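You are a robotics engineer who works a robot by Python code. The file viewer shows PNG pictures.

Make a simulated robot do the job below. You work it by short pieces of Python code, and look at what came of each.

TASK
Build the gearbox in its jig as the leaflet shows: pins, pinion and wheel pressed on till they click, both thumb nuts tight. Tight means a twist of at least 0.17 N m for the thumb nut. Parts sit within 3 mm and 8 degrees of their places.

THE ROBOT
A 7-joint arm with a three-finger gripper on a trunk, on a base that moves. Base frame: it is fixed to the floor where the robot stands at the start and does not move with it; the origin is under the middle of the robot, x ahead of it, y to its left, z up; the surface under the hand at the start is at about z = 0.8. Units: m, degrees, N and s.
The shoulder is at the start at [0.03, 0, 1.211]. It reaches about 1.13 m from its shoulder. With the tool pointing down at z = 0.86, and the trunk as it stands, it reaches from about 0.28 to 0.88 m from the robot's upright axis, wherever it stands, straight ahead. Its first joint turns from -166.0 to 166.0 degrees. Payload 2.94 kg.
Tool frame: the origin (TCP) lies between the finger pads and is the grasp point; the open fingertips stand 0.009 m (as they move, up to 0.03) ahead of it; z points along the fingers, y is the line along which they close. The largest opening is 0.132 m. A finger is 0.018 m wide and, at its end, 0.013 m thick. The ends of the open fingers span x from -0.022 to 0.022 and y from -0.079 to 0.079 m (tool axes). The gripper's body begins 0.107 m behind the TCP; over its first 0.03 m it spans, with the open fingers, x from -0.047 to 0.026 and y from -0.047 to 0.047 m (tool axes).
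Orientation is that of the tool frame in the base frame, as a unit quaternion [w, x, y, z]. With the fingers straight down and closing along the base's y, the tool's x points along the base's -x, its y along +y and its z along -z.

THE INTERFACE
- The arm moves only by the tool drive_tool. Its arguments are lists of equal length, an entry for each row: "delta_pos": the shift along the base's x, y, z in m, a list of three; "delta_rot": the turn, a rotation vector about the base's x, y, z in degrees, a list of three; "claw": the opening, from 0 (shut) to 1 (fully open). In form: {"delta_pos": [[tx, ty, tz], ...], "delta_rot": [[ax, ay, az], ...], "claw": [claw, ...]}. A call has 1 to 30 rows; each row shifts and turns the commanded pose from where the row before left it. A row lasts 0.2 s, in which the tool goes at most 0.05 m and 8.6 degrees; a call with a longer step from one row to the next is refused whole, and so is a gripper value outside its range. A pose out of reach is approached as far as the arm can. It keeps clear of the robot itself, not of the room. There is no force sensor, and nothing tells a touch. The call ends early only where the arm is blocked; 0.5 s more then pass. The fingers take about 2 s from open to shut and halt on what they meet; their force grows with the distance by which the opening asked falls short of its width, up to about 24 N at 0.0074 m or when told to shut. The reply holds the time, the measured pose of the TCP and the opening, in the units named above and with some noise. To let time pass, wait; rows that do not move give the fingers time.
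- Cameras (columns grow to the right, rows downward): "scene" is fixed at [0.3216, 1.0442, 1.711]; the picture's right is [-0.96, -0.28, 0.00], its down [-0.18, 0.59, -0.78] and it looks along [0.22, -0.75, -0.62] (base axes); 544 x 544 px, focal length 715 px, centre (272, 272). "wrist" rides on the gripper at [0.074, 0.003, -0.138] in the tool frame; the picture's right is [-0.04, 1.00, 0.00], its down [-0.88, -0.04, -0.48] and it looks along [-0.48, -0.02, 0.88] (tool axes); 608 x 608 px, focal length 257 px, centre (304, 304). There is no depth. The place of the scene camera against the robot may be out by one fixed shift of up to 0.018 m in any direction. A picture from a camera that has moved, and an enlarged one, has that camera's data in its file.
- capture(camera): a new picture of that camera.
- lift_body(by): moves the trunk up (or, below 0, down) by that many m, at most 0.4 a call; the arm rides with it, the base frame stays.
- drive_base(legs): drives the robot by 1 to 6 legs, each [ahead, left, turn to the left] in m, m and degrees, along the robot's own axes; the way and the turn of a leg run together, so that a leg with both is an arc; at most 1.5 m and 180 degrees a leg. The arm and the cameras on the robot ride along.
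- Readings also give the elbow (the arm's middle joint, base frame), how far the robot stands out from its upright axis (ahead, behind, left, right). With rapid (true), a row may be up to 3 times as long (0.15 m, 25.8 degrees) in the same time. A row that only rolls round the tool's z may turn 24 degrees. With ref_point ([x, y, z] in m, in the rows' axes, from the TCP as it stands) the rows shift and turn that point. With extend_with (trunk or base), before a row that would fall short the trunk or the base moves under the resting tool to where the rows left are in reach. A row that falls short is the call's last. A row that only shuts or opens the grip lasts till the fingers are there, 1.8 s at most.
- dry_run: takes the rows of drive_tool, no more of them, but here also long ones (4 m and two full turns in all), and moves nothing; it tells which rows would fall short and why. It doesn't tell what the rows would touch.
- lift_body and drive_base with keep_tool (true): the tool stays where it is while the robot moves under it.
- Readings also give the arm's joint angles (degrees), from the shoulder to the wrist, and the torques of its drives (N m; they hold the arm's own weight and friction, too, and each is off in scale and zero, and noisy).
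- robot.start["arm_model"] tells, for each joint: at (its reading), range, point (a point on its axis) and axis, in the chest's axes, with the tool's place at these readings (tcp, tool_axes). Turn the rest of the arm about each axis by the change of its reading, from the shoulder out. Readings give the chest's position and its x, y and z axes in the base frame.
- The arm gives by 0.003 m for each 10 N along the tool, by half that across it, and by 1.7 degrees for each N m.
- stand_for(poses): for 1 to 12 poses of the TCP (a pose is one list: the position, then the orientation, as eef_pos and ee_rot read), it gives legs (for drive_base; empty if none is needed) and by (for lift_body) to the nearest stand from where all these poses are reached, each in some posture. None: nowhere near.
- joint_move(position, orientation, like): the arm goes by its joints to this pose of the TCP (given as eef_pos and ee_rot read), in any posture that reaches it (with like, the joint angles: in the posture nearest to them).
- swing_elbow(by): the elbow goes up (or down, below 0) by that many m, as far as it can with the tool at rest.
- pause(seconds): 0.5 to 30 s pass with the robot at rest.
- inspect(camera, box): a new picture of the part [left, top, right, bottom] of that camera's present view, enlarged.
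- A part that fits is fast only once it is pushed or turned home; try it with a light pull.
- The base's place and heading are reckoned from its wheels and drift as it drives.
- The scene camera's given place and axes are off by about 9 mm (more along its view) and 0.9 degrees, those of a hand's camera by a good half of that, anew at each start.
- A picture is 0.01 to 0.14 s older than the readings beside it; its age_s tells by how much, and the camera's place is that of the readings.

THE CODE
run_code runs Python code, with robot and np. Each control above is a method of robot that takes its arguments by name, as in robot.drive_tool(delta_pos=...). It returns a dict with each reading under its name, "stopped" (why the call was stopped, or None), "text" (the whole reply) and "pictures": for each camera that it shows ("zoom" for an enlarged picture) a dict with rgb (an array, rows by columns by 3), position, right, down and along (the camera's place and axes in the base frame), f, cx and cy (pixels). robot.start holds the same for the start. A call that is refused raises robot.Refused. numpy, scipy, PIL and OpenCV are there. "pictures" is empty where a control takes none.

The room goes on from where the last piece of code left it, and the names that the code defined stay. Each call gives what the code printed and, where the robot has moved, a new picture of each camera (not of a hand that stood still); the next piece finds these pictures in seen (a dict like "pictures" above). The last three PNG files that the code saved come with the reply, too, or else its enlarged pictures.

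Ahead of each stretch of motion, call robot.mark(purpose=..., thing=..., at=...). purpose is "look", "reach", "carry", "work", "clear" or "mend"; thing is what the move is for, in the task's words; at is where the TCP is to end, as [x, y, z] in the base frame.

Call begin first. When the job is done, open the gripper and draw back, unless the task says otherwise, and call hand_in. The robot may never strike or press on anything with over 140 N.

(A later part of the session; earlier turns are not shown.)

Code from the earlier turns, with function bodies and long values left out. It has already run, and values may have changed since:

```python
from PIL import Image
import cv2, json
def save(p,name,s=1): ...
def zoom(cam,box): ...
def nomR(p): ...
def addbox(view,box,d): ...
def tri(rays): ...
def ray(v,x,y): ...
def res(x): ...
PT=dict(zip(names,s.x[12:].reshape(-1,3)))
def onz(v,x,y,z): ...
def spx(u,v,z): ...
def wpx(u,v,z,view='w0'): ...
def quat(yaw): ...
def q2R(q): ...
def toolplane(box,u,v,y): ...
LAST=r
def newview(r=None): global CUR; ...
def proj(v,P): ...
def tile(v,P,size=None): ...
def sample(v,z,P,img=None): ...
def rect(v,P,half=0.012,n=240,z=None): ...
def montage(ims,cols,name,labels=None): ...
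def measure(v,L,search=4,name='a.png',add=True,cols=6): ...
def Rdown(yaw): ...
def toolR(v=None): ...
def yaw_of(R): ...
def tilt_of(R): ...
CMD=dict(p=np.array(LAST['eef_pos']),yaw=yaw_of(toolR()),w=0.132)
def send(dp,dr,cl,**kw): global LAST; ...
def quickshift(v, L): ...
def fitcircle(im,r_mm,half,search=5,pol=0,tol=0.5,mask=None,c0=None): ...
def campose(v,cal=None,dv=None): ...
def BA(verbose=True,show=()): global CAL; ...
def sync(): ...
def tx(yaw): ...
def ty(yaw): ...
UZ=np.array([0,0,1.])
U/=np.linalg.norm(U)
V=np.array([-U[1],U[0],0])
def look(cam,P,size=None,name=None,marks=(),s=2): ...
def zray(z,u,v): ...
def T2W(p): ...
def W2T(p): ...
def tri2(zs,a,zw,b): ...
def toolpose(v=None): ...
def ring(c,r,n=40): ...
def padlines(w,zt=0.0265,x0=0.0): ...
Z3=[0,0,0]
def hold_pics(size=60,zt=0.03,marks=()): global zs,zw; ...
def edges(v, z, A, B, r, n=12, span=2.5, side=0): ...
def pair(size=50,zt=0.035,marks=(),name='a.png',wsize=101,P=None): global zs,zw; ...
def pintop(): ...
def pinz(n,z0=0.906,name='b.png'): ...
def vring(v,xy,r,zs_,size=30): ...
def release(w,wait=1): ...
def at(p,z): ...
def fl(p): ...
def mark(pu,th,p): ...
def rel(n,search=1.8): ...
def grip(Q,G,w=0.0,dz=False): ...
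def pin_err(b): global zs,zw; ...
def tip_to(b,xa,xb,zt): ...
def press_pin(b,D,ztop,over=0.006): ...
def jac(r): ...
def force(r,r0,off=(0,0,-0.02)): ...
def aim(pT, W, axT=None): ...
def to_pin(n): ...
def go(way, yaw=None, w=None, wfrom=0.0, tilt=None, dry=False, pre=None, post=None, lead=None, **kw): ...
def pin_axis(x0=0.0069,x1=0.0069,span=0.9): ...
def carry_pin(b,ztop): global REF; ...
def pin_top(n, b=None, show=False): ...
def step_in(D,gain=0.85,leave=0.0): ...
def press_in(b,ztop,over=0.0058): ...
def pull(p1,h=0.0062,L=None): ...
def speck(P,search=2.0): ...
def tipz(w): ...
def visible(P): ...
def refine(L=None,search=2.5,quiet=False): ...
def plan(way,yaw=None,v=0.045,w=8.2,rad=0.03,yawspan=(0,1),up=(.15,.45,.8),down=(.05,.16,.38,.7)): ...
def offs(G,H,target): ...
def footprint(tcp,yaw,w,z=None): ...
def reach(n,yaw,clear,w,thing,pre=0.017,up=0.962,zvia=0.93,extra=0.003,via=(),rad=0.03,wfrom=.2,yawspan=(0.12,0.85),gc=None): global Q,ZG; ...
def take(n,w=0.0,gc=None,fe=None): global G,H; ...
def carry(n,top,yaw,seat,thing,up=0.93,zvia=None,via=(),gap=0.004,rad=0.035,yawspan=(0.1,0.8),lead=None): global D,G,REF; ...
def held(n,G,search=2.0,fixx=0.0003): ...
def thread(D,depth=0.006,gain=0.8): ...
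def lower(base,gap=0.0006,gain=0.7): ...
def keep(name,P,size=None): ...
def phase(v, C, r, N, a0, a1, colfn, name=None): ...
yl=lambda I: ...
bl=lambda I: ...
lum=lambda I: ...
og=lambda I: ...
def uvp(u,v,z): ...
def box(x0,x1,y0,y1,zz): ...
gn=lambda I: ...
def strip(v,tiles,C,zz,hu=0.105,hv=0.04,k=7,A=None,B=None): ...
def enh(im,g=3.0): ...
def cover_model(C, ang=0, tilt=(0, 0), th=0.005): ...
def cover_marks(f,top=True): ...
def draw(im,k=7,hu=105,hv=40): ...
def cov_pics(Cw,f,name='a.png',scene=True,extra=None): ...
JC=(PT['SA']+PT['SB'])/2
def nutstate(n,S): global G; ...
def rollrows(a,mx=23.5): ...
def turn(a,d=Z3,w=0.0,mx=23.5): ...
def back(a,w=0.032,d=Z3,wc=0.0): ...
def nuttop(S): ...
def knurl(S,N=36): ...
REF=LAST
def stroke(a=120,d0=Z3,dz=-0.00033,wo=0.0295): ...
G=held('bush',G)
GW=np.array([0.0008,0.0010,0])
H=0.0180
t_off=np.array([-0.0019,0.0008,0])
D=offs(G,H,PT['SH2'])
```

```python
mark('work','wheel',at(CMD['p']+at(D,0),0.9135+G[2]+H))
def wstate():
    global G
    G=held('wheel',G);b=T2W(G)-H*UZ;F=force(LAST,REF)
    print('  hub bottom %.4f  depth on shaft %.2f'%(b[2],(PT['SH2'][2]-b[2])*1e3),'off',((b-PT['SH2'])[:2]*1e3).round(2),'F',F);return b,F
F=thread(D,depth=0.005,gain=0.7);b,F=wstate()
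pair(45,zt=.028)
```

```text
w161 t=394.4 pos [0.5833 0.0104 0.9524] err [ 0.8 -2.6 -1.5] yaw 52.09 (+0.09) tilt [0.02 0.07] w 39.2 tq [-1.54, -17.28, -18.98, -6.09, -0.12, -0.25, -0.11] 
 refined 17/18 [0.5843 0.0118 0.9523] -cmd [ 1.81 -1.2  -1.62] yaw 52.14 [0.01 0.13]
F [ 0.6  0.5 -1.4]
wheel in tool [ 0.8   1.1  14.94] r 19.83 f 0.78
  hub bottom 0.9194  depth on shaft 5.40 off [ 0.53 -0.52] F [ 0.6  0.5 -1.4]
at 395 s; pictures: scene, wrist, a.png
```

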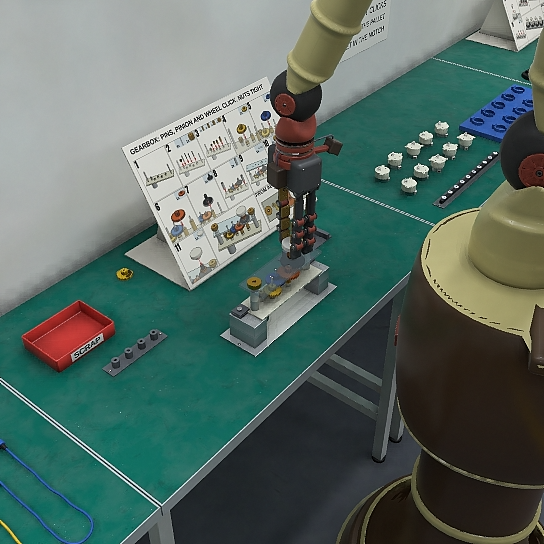

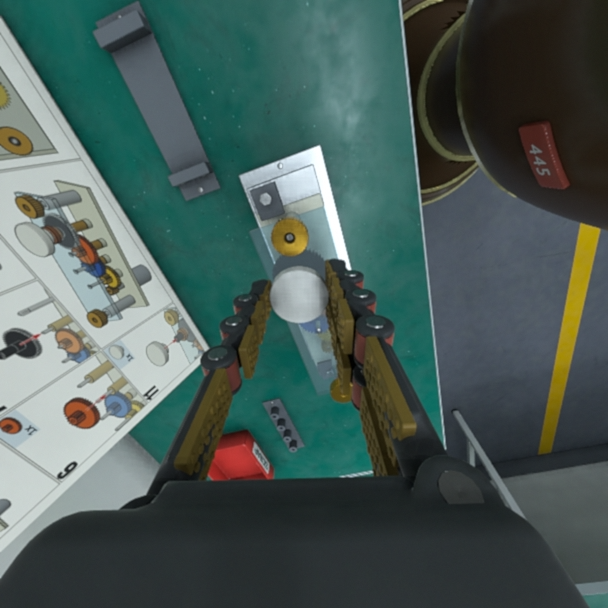

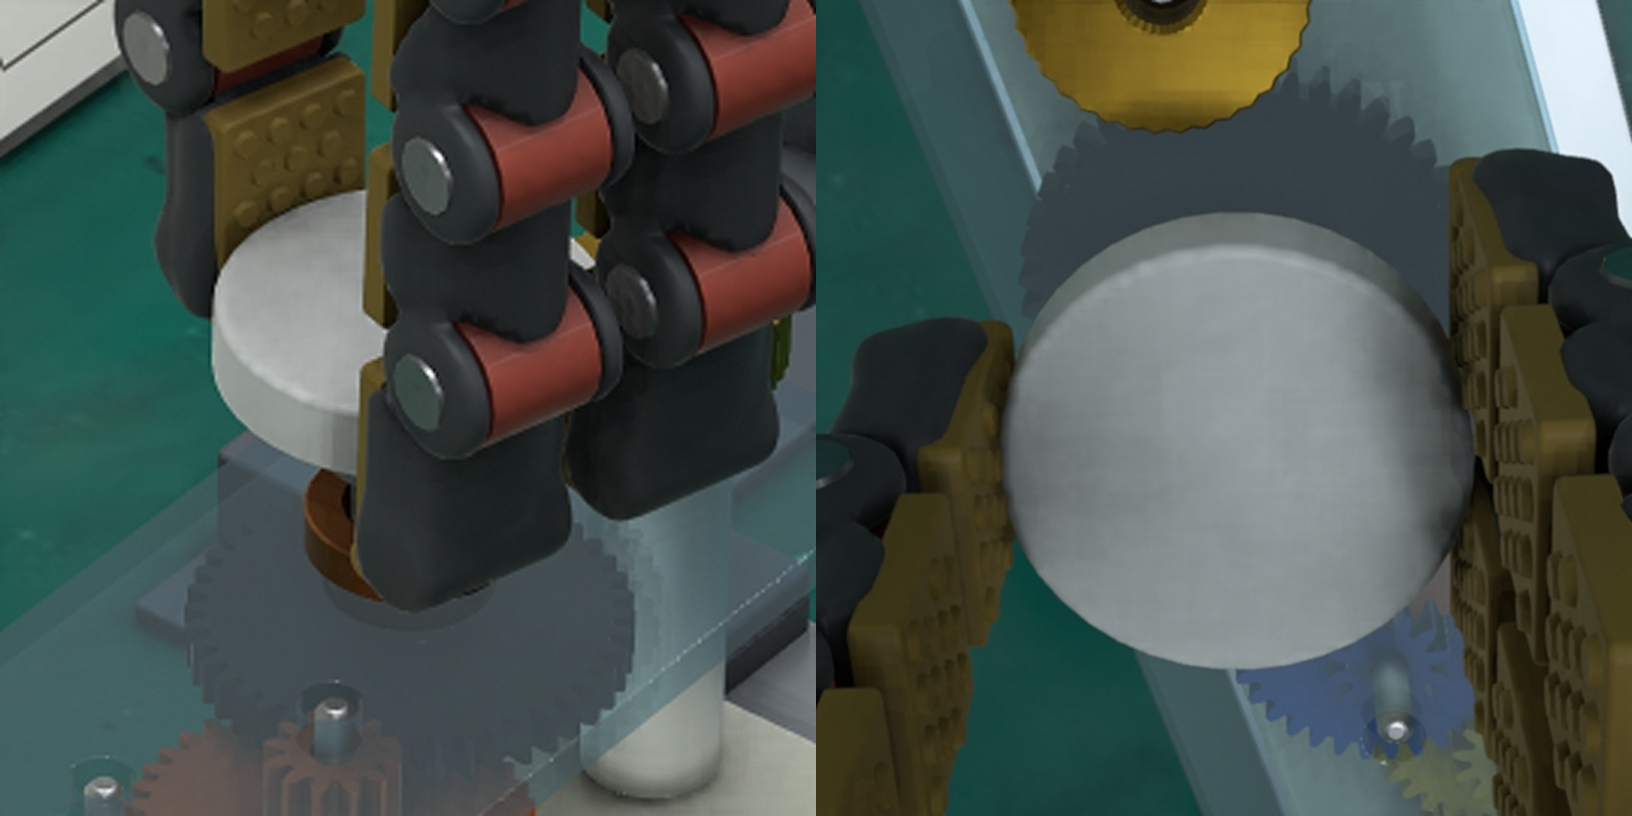

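```python
send([np.array([-.0003,.0003,-.002]),-.0025*UZ,-.002*UZ],[Z3]*3,[0]*3);refine();b,F=wstate()
for i in range(3):
    if F[2]>15: break
    send([-.0015*UZ]*2,[Z3]*2,[0]*2);refine();b,F=wstate()
pair(45,zt=.028)
```

```text
w162 t=395.3 pos [0.5826 0.0117 0.9467] err [ 0.4 -1.6 -0.7] yaw 52.16 (+0.16) tilt [-0.09  0.16] w 39.2 tq [-1.29, -14.83, -17.19, -5.35, 0.11, -0.28, -0.16] 
 refined 17/18 [0.5838 0.0128 0.9475] -cmd [ 1.56 -0.43  0.08] yaw 52.14 [-0.02  0.18]
wheel in tool [ 0.8   1.1  14.94] r 19.82 f 0.78
  hub bottom 0.9146  depth on shaft 10.20 off [-0.03  0.54] F [ 0.2 -0.1  3.9]
w163 t=395.9 pos [0.5828 0.0116 0.9467] err [ 0.6 -1.7  2.3] yaw 52.13 (+0.13) tilt [0.01 0.26] w 39.2 tq [-1.42, -11.29, -13.63, -4.52, 0.13, -1.03, -0.23] 
 refined 17/18 [0.584  0.0127 0.9475] -cmd [ 1.75 -0.59  3.02] yaw 52.11 [0.11 0.27]
wheel in tool [ 0.8   1.12 14.93] r 19.82 f 0.77
  hub bottom 0.9145  depth on shaft 10.24 off [0.12 0.43] F [-2.4  0.  15.7]
at 396 s; pictures: scene, wrist, a.png
```

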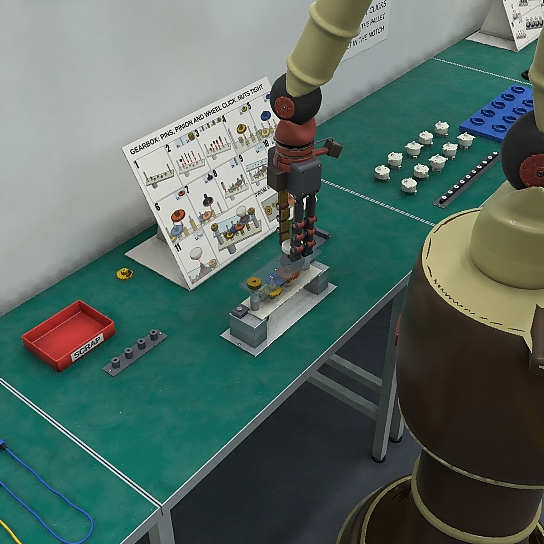

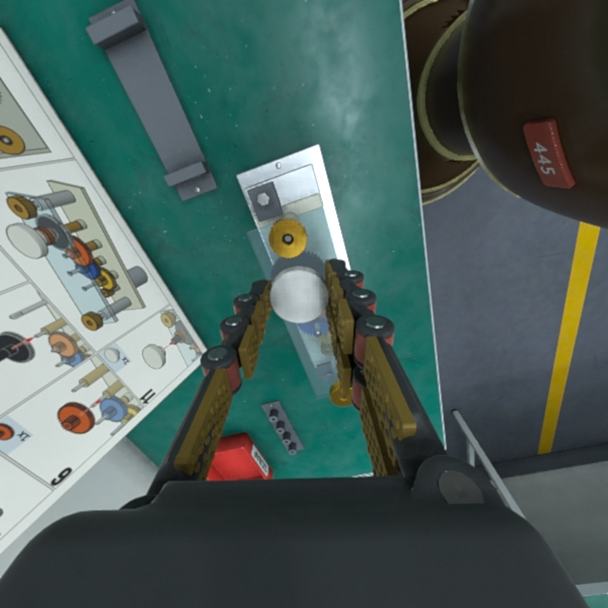

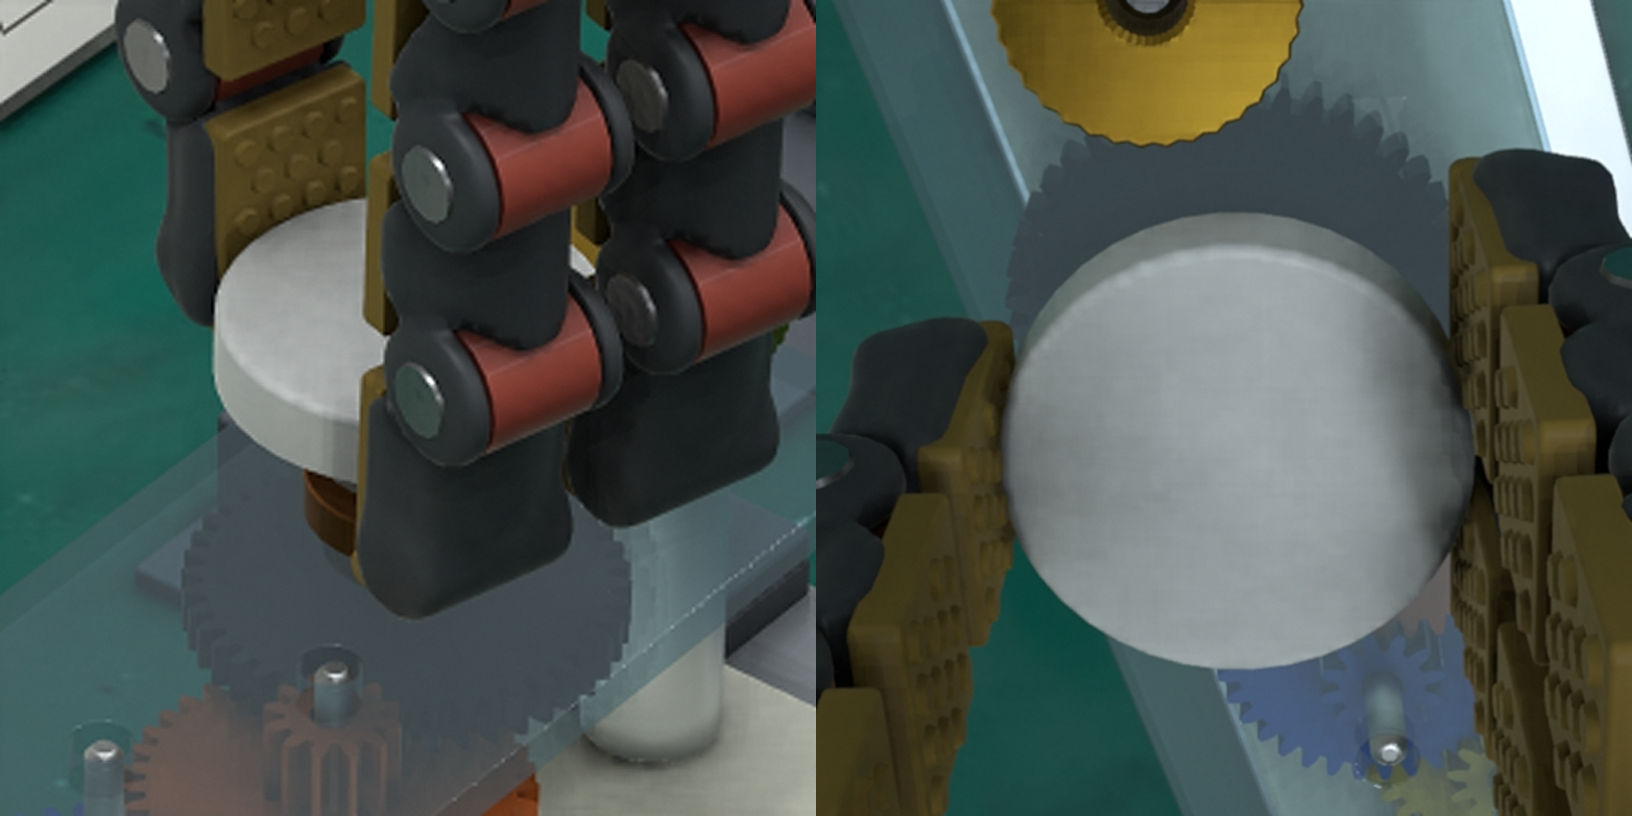

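```python
send([np.array([-.0002,-.0001,-.002]),-.002*UZ],[Z3]*2,[0]*2);refine();b,F=wstate()
zs0=tile('S',at(PT['SH'],0.905),45)['rgb'].copy()
pair(45,zt=.028)
```

```text
w164 t=396.6 pos [0.5833 0.0124 0.9475] err [ 1.3 -0.8  7.1] yaw 52.15 (+0.15) tilt [0.14 0.11] w 39.2 tq [-0.76, -8.26, -9.84, -2.24, -0.09, -1.23, -0.14] 
 refined 17/18 [0.585  0.013  0.9472] -cmd [ 2.93 -0.12  6.74] yaw 52.12 [0.12 0.14]
wheel in tool [ 0.8   1.03 14.47] r 19.71 f 0.71
  hub bottom 0.9147  depth on shaft 10.07 off [1.21 0.75] F [-2.4  1.8 25.7]
at 397 s; pictures: scene, wrist, a.png
```

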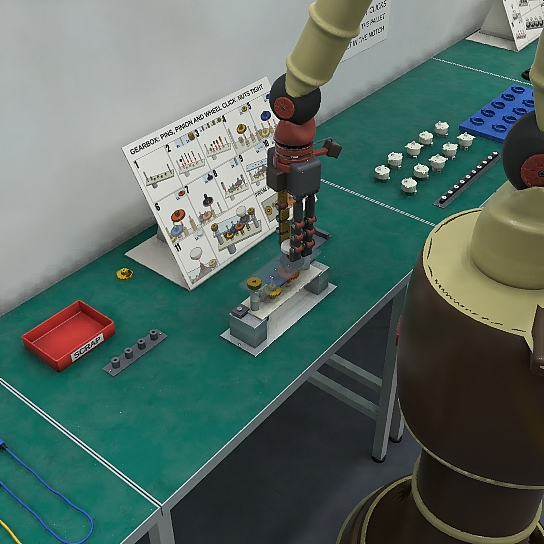

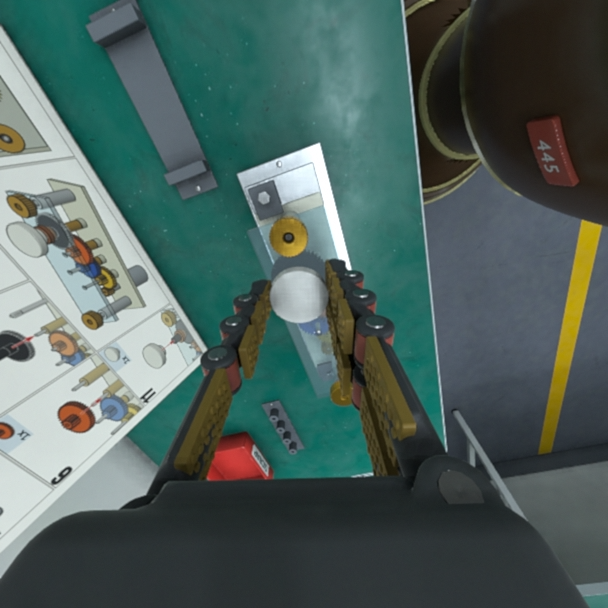

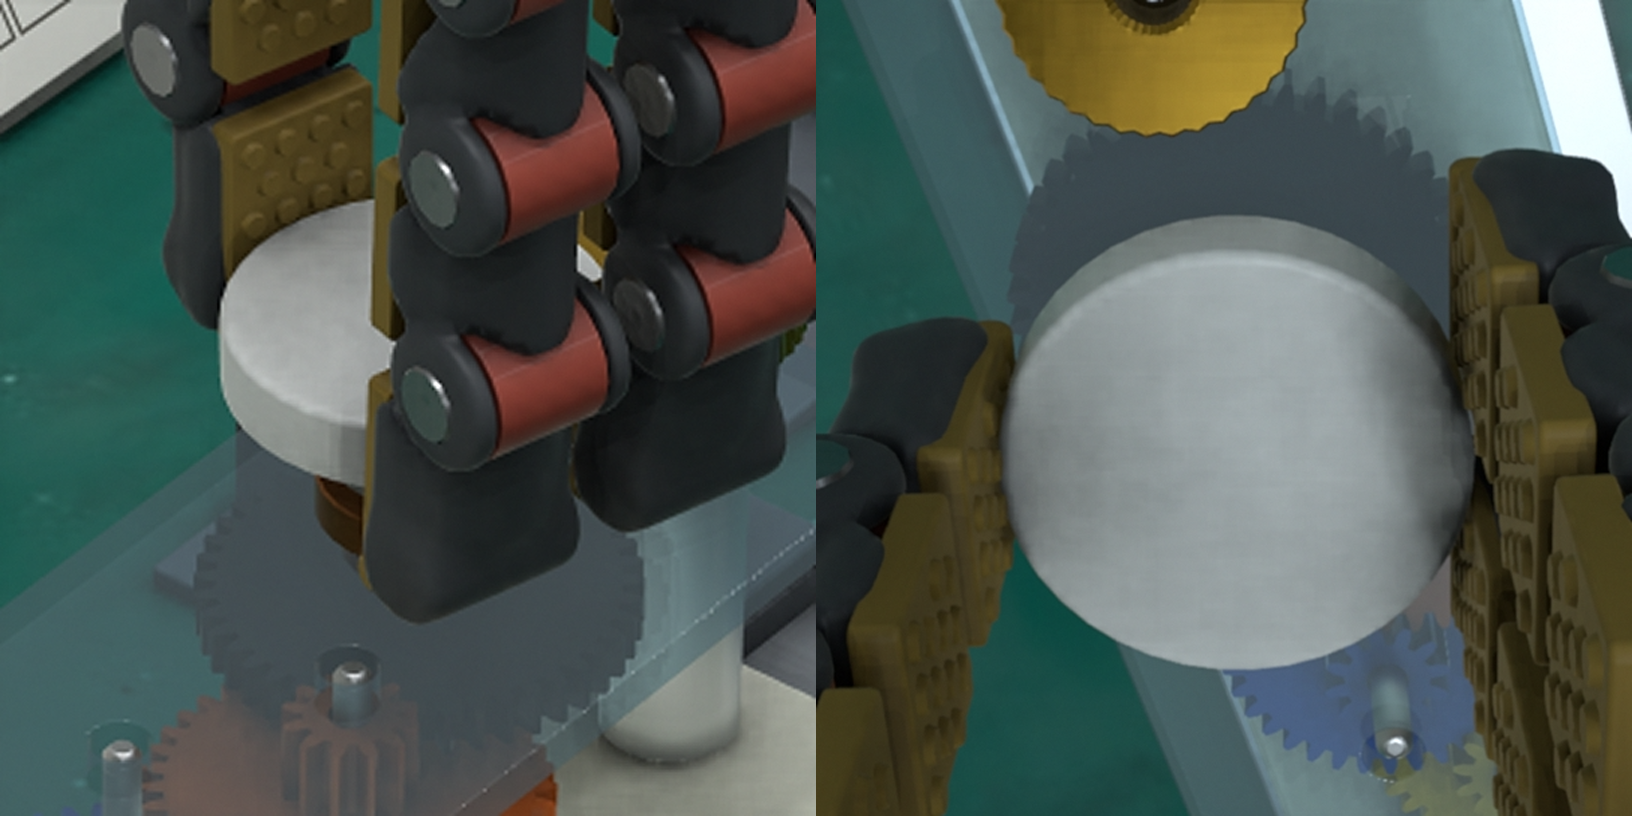

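```python
send([.004*UZ,.0043*UZ,.0025*UZ,.0019*UZ],[Z3]*4,[0]*4);refine();b,F=wstate()
zs1=tile('S',at(PT['SH'],0.905),45)['rgb'].copy()
Image.fromarray(np.hstack([cv2.resize(i,None,fx=1.5,fy=1.5,interpolation=cv2.INTER_CUBIC) for i in(zs0,zs1)])).save('a.png')
```

```text
w165 t=397.9 pos [0.5821 0.0104 0.951 ] err [ 0.1 -2.8 -2.1] yaw 52.11 (+0.11) tilt [ 0.04 -0.08] w 39.2 tq [-1.89, -17.1, -19.79, -6.41, -0.02, 0.04, -0.1] 
 refined 17/18 [0.583  0.0123 0.9506] -cmd [ 1.   -0.91 -2.56] yaw 52.13 [0.03 0.04]
wheel in tool [ 0.8   1.05 14.46] r 19.66 f 0.79
  hub bottom 0.9181  depth on shaft 6.66 off [-0.72 -0.05] F [ 1.1 -0.5 -3.7]
at 398 s; pictures: scene, wrist, a.png
```

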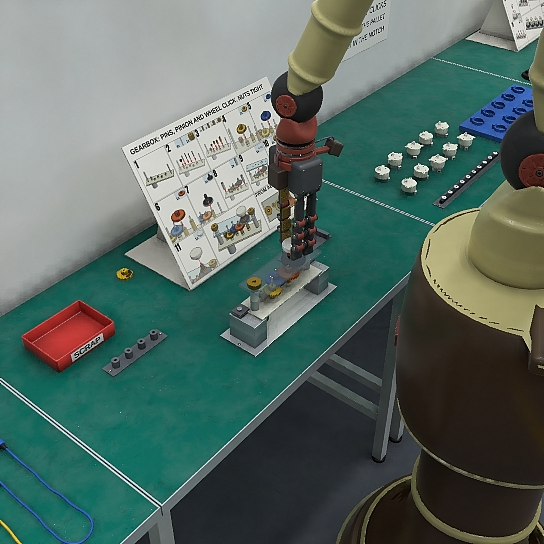

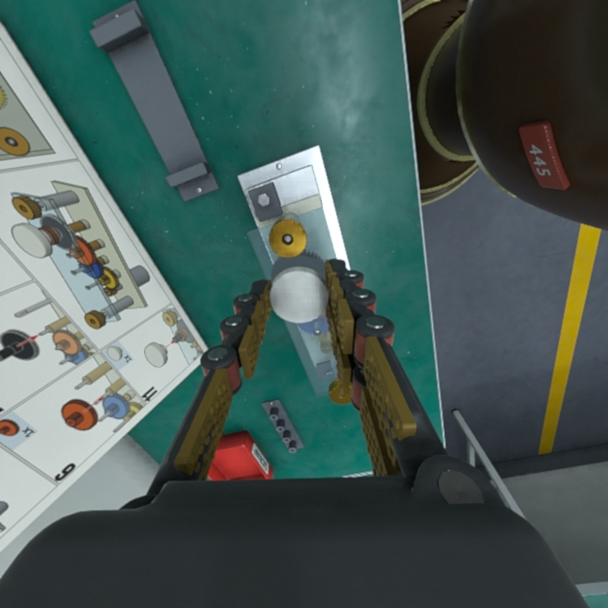

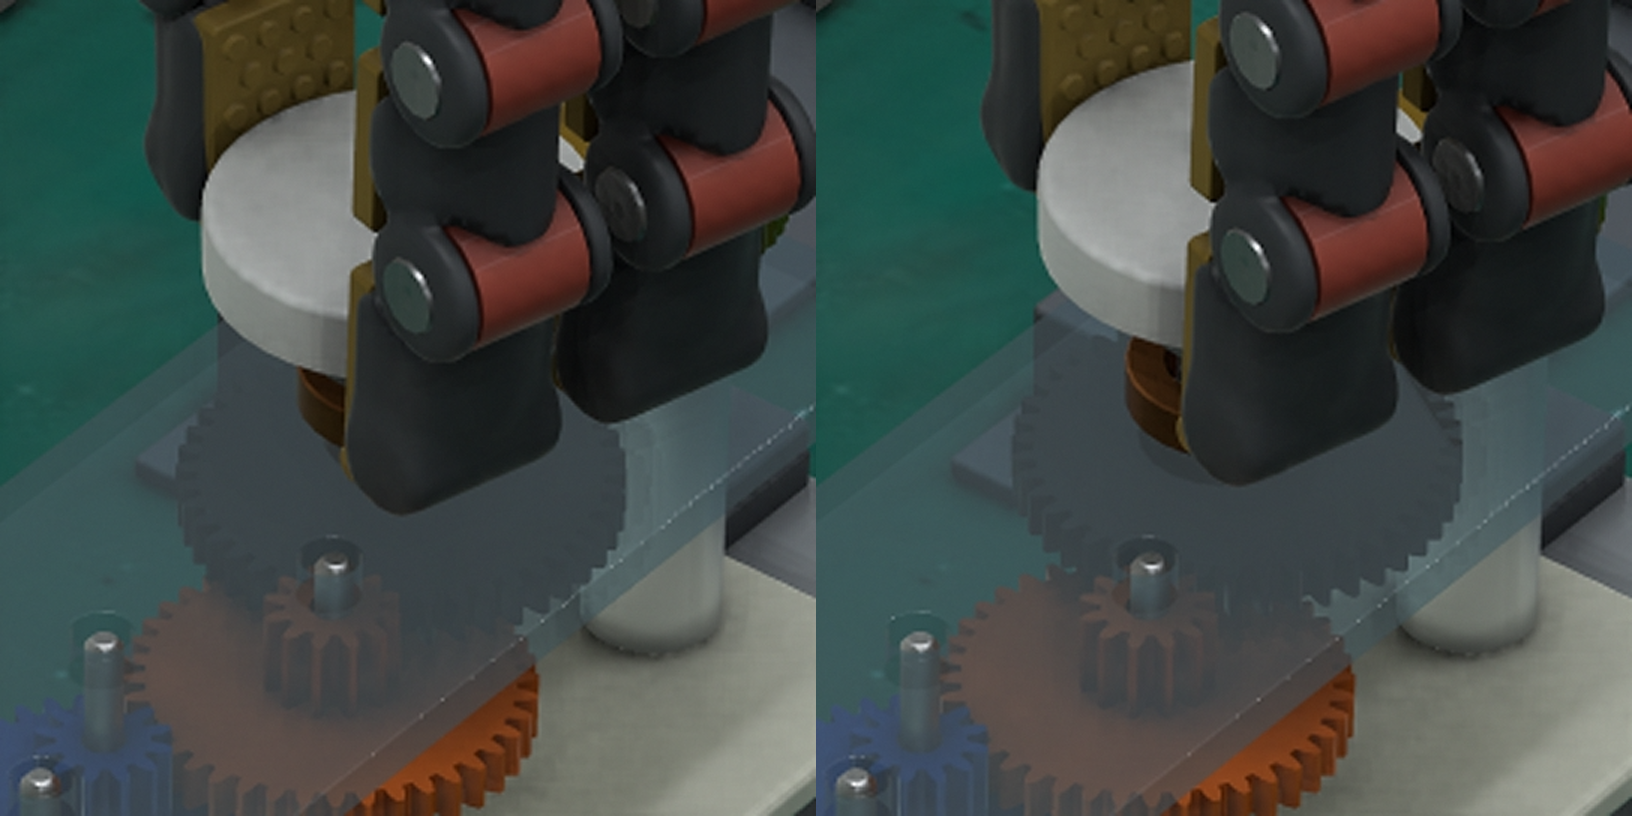

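```python
send([np.array([.0002,-.0002,-.002]),-.002*UZ,-.0013*UZ],[Z3]*3,[0]*3);refine();b,F=wstate()
pair(45,zt=.028)
```

```text
w166 t=398.7 pos [0.5822 0.0109 0.9477] err [-0.  -2.1 -0.1] yaw 52.08 (+0.08) tilt [0.02 0.09] w 39.2 tq [-0.9, -14.84, -16.6, -5.28, 0.05, -0.3, -0.2] 
 refined 17/18 [0.584  0.0122 0.9473] -cmd [ 1.78 -0.75 -0.57] yaw 52.13 [-0.   0.1]
wheel in tool [ 0.8   1.04 14.45] r 19.65 f 0.77
  hub bottom 0.9148  depth on shaft 9.96 off [ 0.27 -0.11] F [0.3 0.6 4.8]
at 399 s; pictures: scene, wrist, a.png
```

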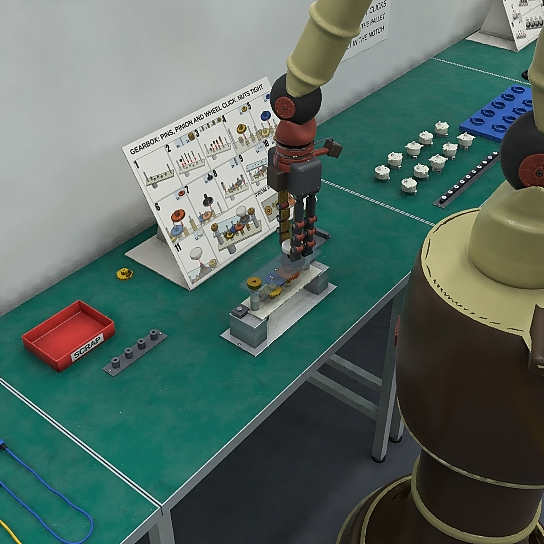

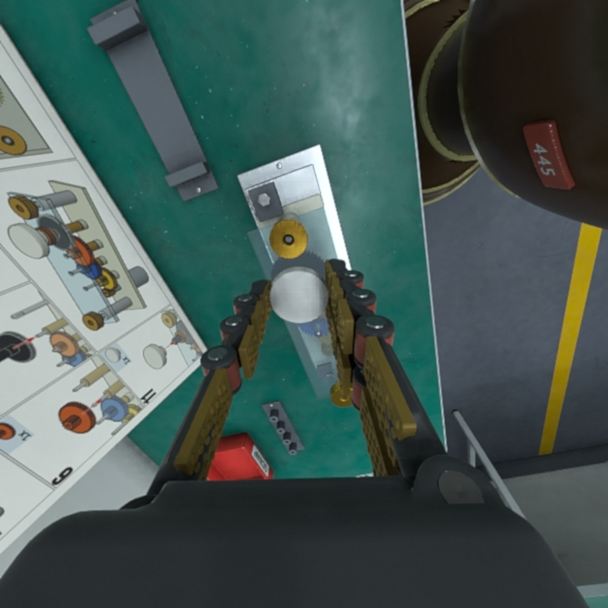

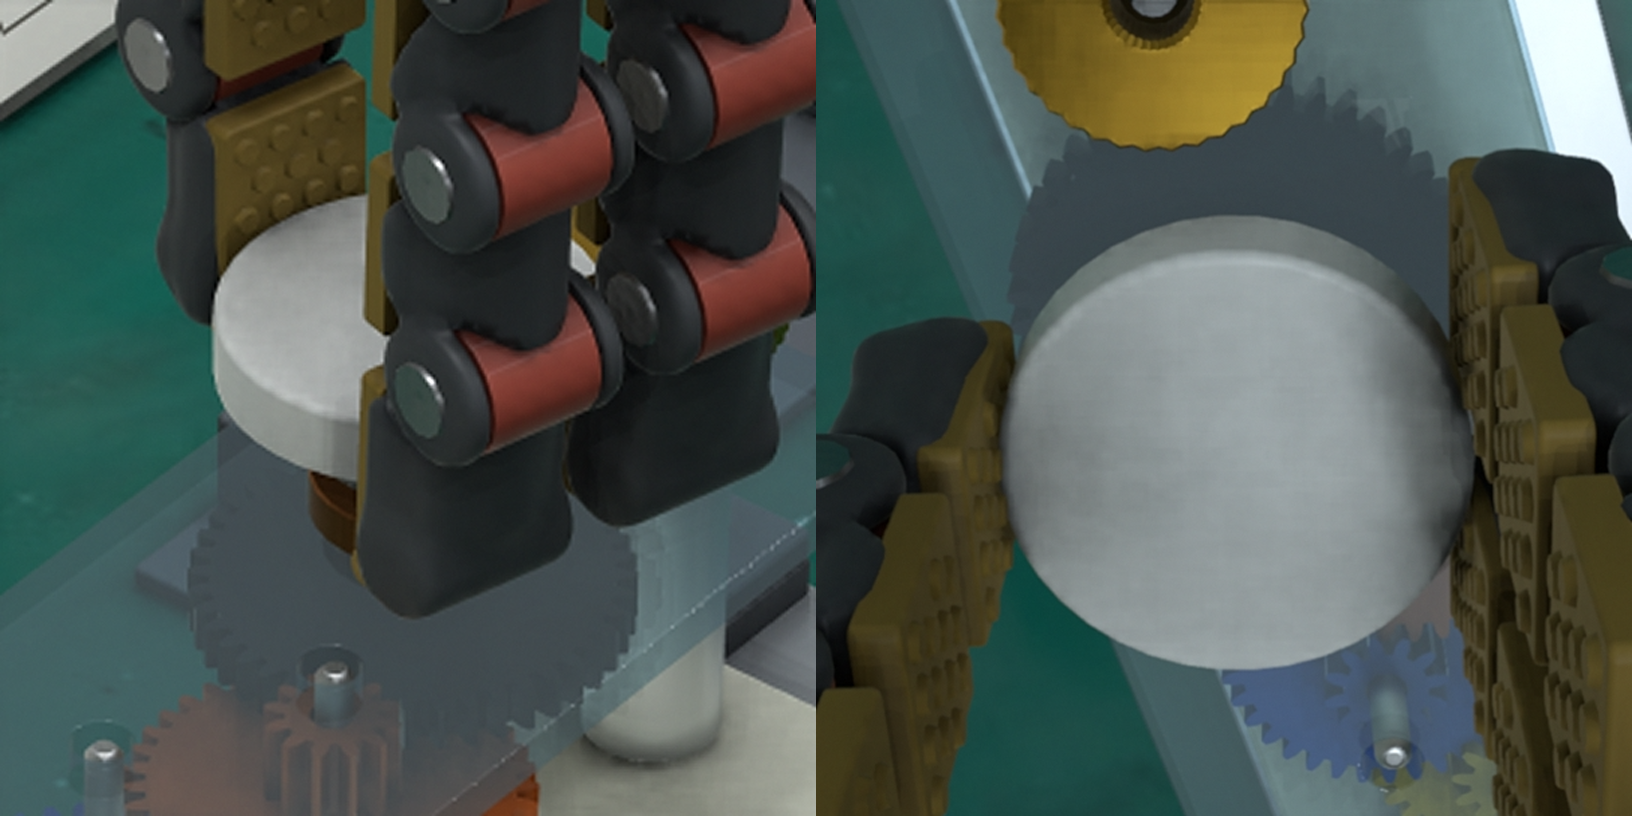

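```python
t=at(CMD['p']-0.085*V,1.04);mark('clear','wheel',t)
go([at(CMD['p'],1.0),t],pre=0.052,w=0.07,wfrom=.4,rad=.03);refine()
z1=look('scene',at(JC,0.895),115,None,[],s=1.6)['im']
z2=look('wrist',at(JC,0.90),230,None,[],s=1.6*544/608)['im']
Image.fromarray(np.hstack([z1,cv2.resize(z2,z1.shape[1::-1])])).save('a.png')
z=look('scene',at(PT['SH'],0.915),50,'b.png',[ring(at(PT['B4'],0.9322),.0199),ring(at(PT['B4'],0.9124),.011),ring(at(PT['B4'],0.9074),.011),ring(at(PT['B4'],0.8990),.023)],s=1.5)
```

```text
w167 t=401.8 pos [0.5065 0.0447 1.0383] err [ 2.9 -0.6 -1.7] yaw 52.10 (+0.10) tilt [-0.06 -0.09] w 69.8 tq [-1.47, -8.67, -16.43, -7.89, -0.05, -0.17, -0.11] 
 refined 19/19 [0.5061 0.045  1.038 ] -cmd [ 2.48 -0.27 -2.01] yaw 52.13 [-0.09  0.06]
at 402 s; pictures: scene, wrist, a.png, b.png
```

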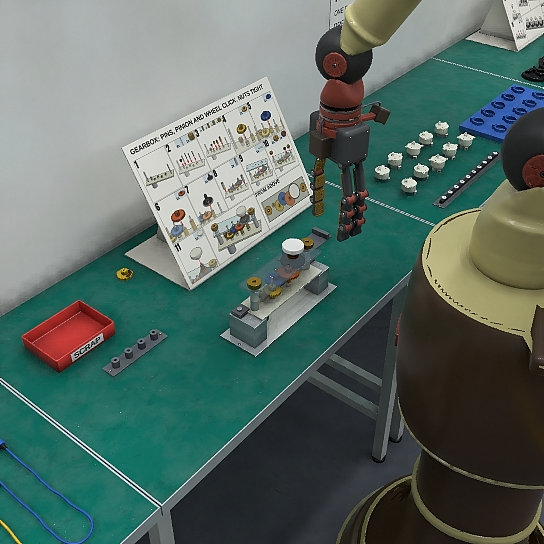

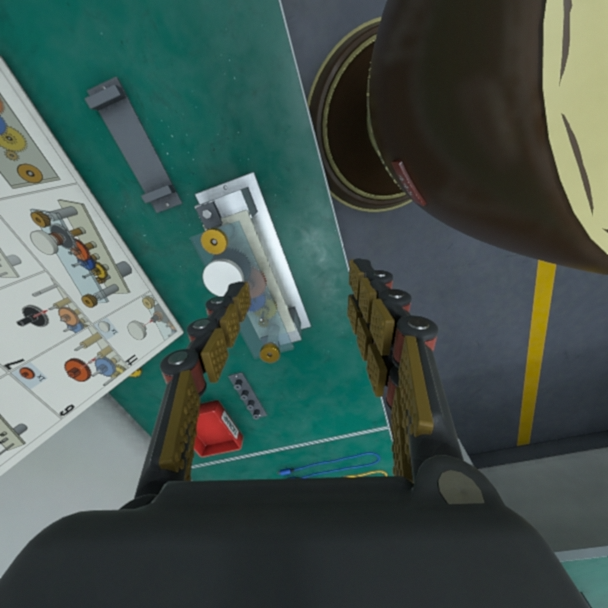

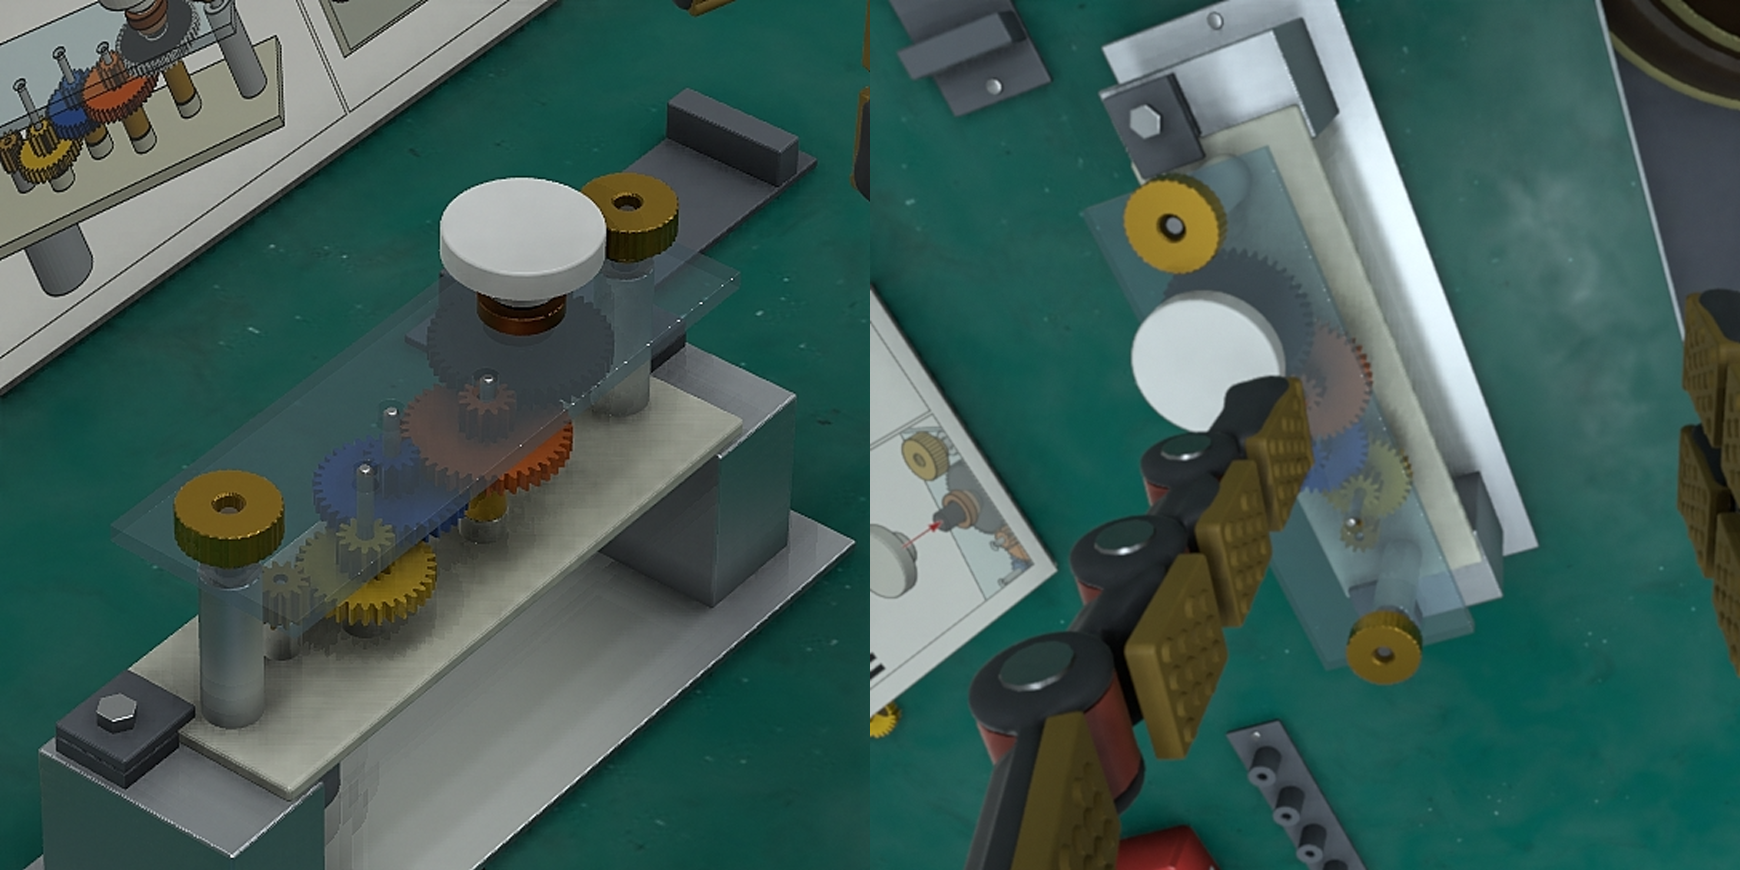

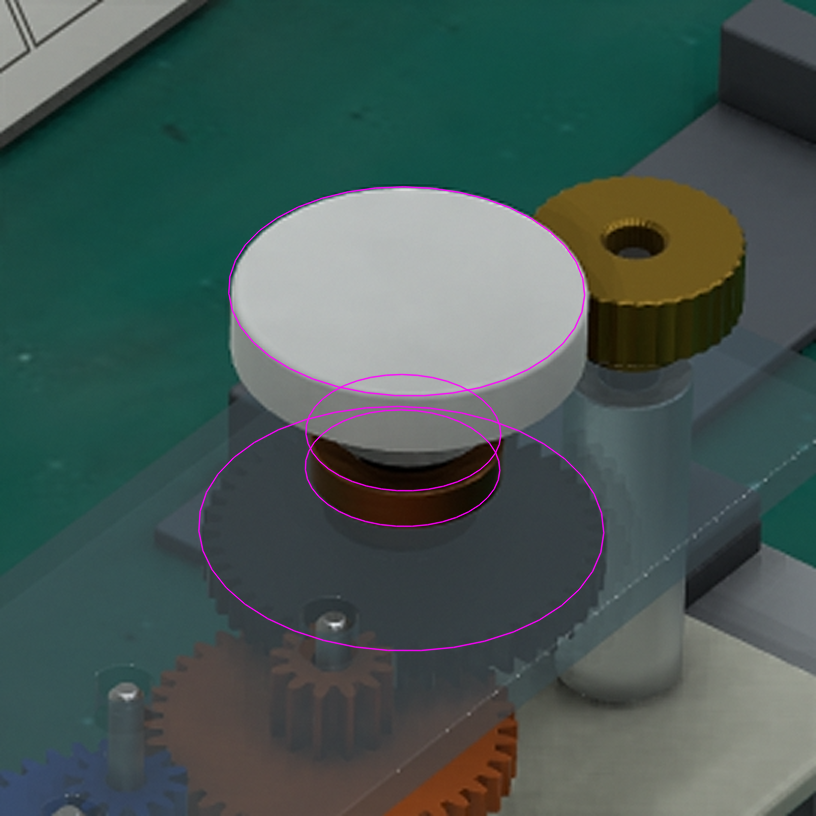

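```python
a=robot.inspect(camera='scene',box=[210,197,270,257])['pictures']['zoom']['rgb']
b_=robot.inspect(camera='wrist',box=[20,195,130,305])['pictures']['zoom']['rgb']
c=robot.inspect(camera='wrist',box=[22,210,82,270])['pictures']['zoom']['rgb']
Image.fromarray(np.hstack([cv2.resize(a,(608,608)),np.rot90(b_,-1),np.rot90(c,-1)])).save('a.png')
```

```text
at 402 s; pictures: a.png
```

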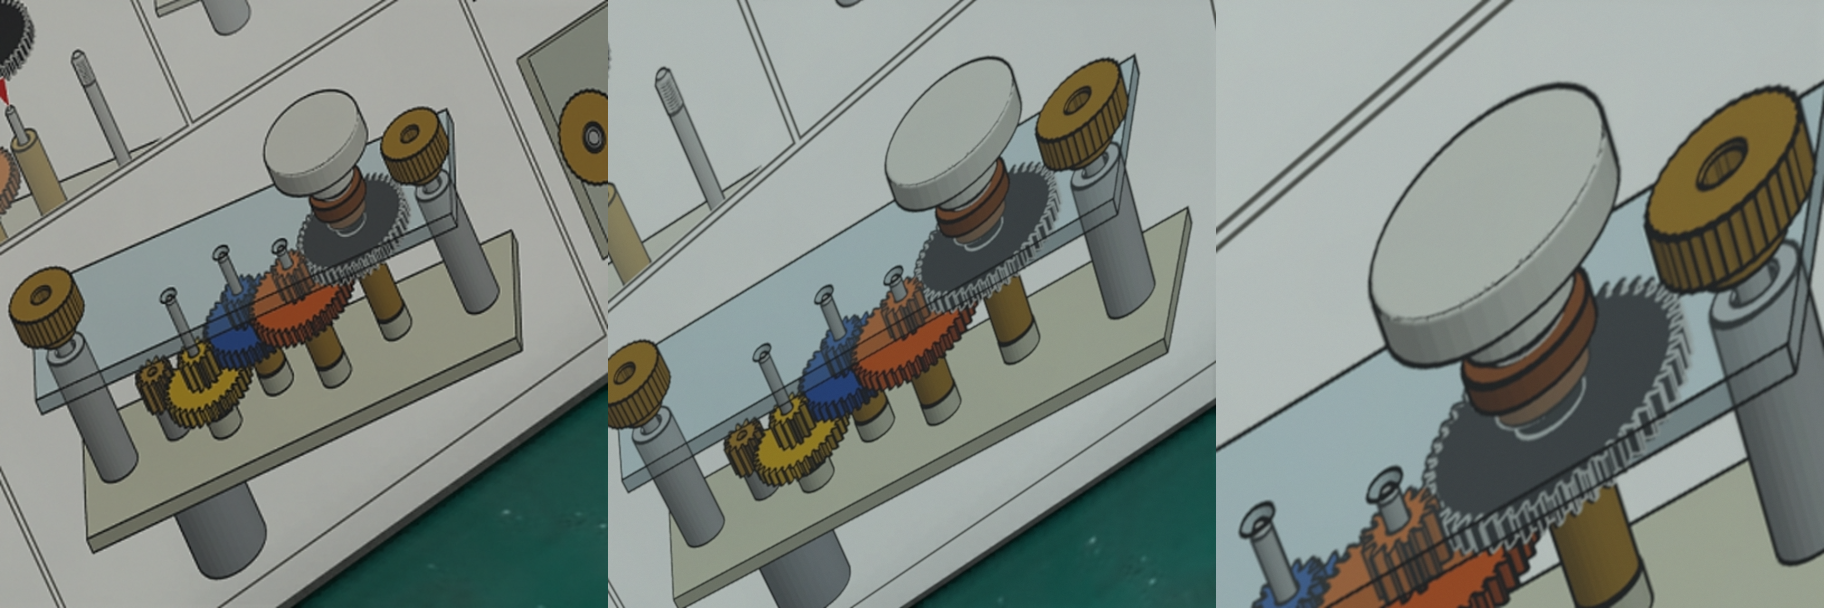

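```python
O=uvp(-0.341,0.705,0.804);Wd=uvp(-0.341,0.858,1.0624)-O;Wd/=np.linalg.norm(Wd);Nn=np.cross(U,Wd)
p,d=ray(CUR,(52-304)/257,(240-304)/257);s=((O-p)@Nn)/(d@Nn);Cc=p+s*d
z=tile(CUR,Cc,70);g=(np.arange(1000)-499.5)*0.00007
P=Cc+g[None,:,None]*U-g[:,None,None]*Wd
Image.fromarray(sample(CUR,z,P)).save('a.png')
```

```text
at 402 s; pictures: a.png
```

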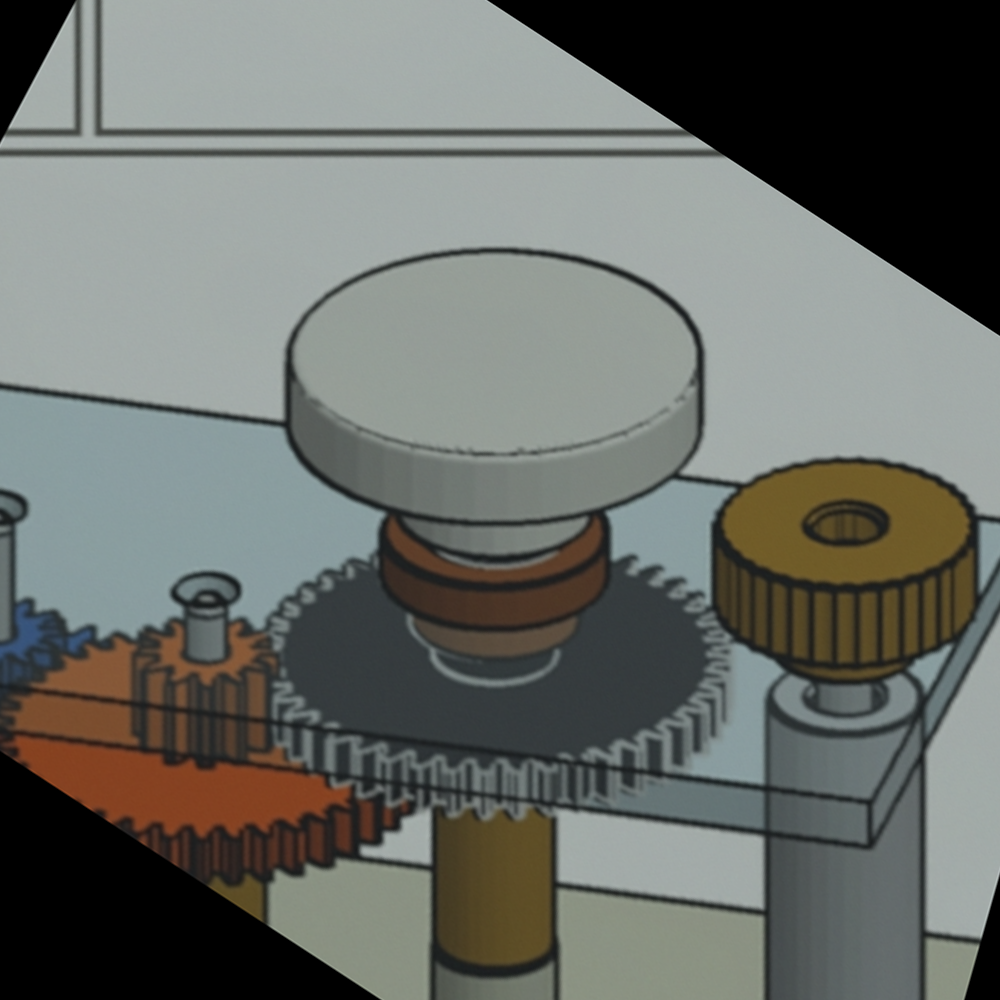

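Request:
hand_in()

```text
Handed in.
```

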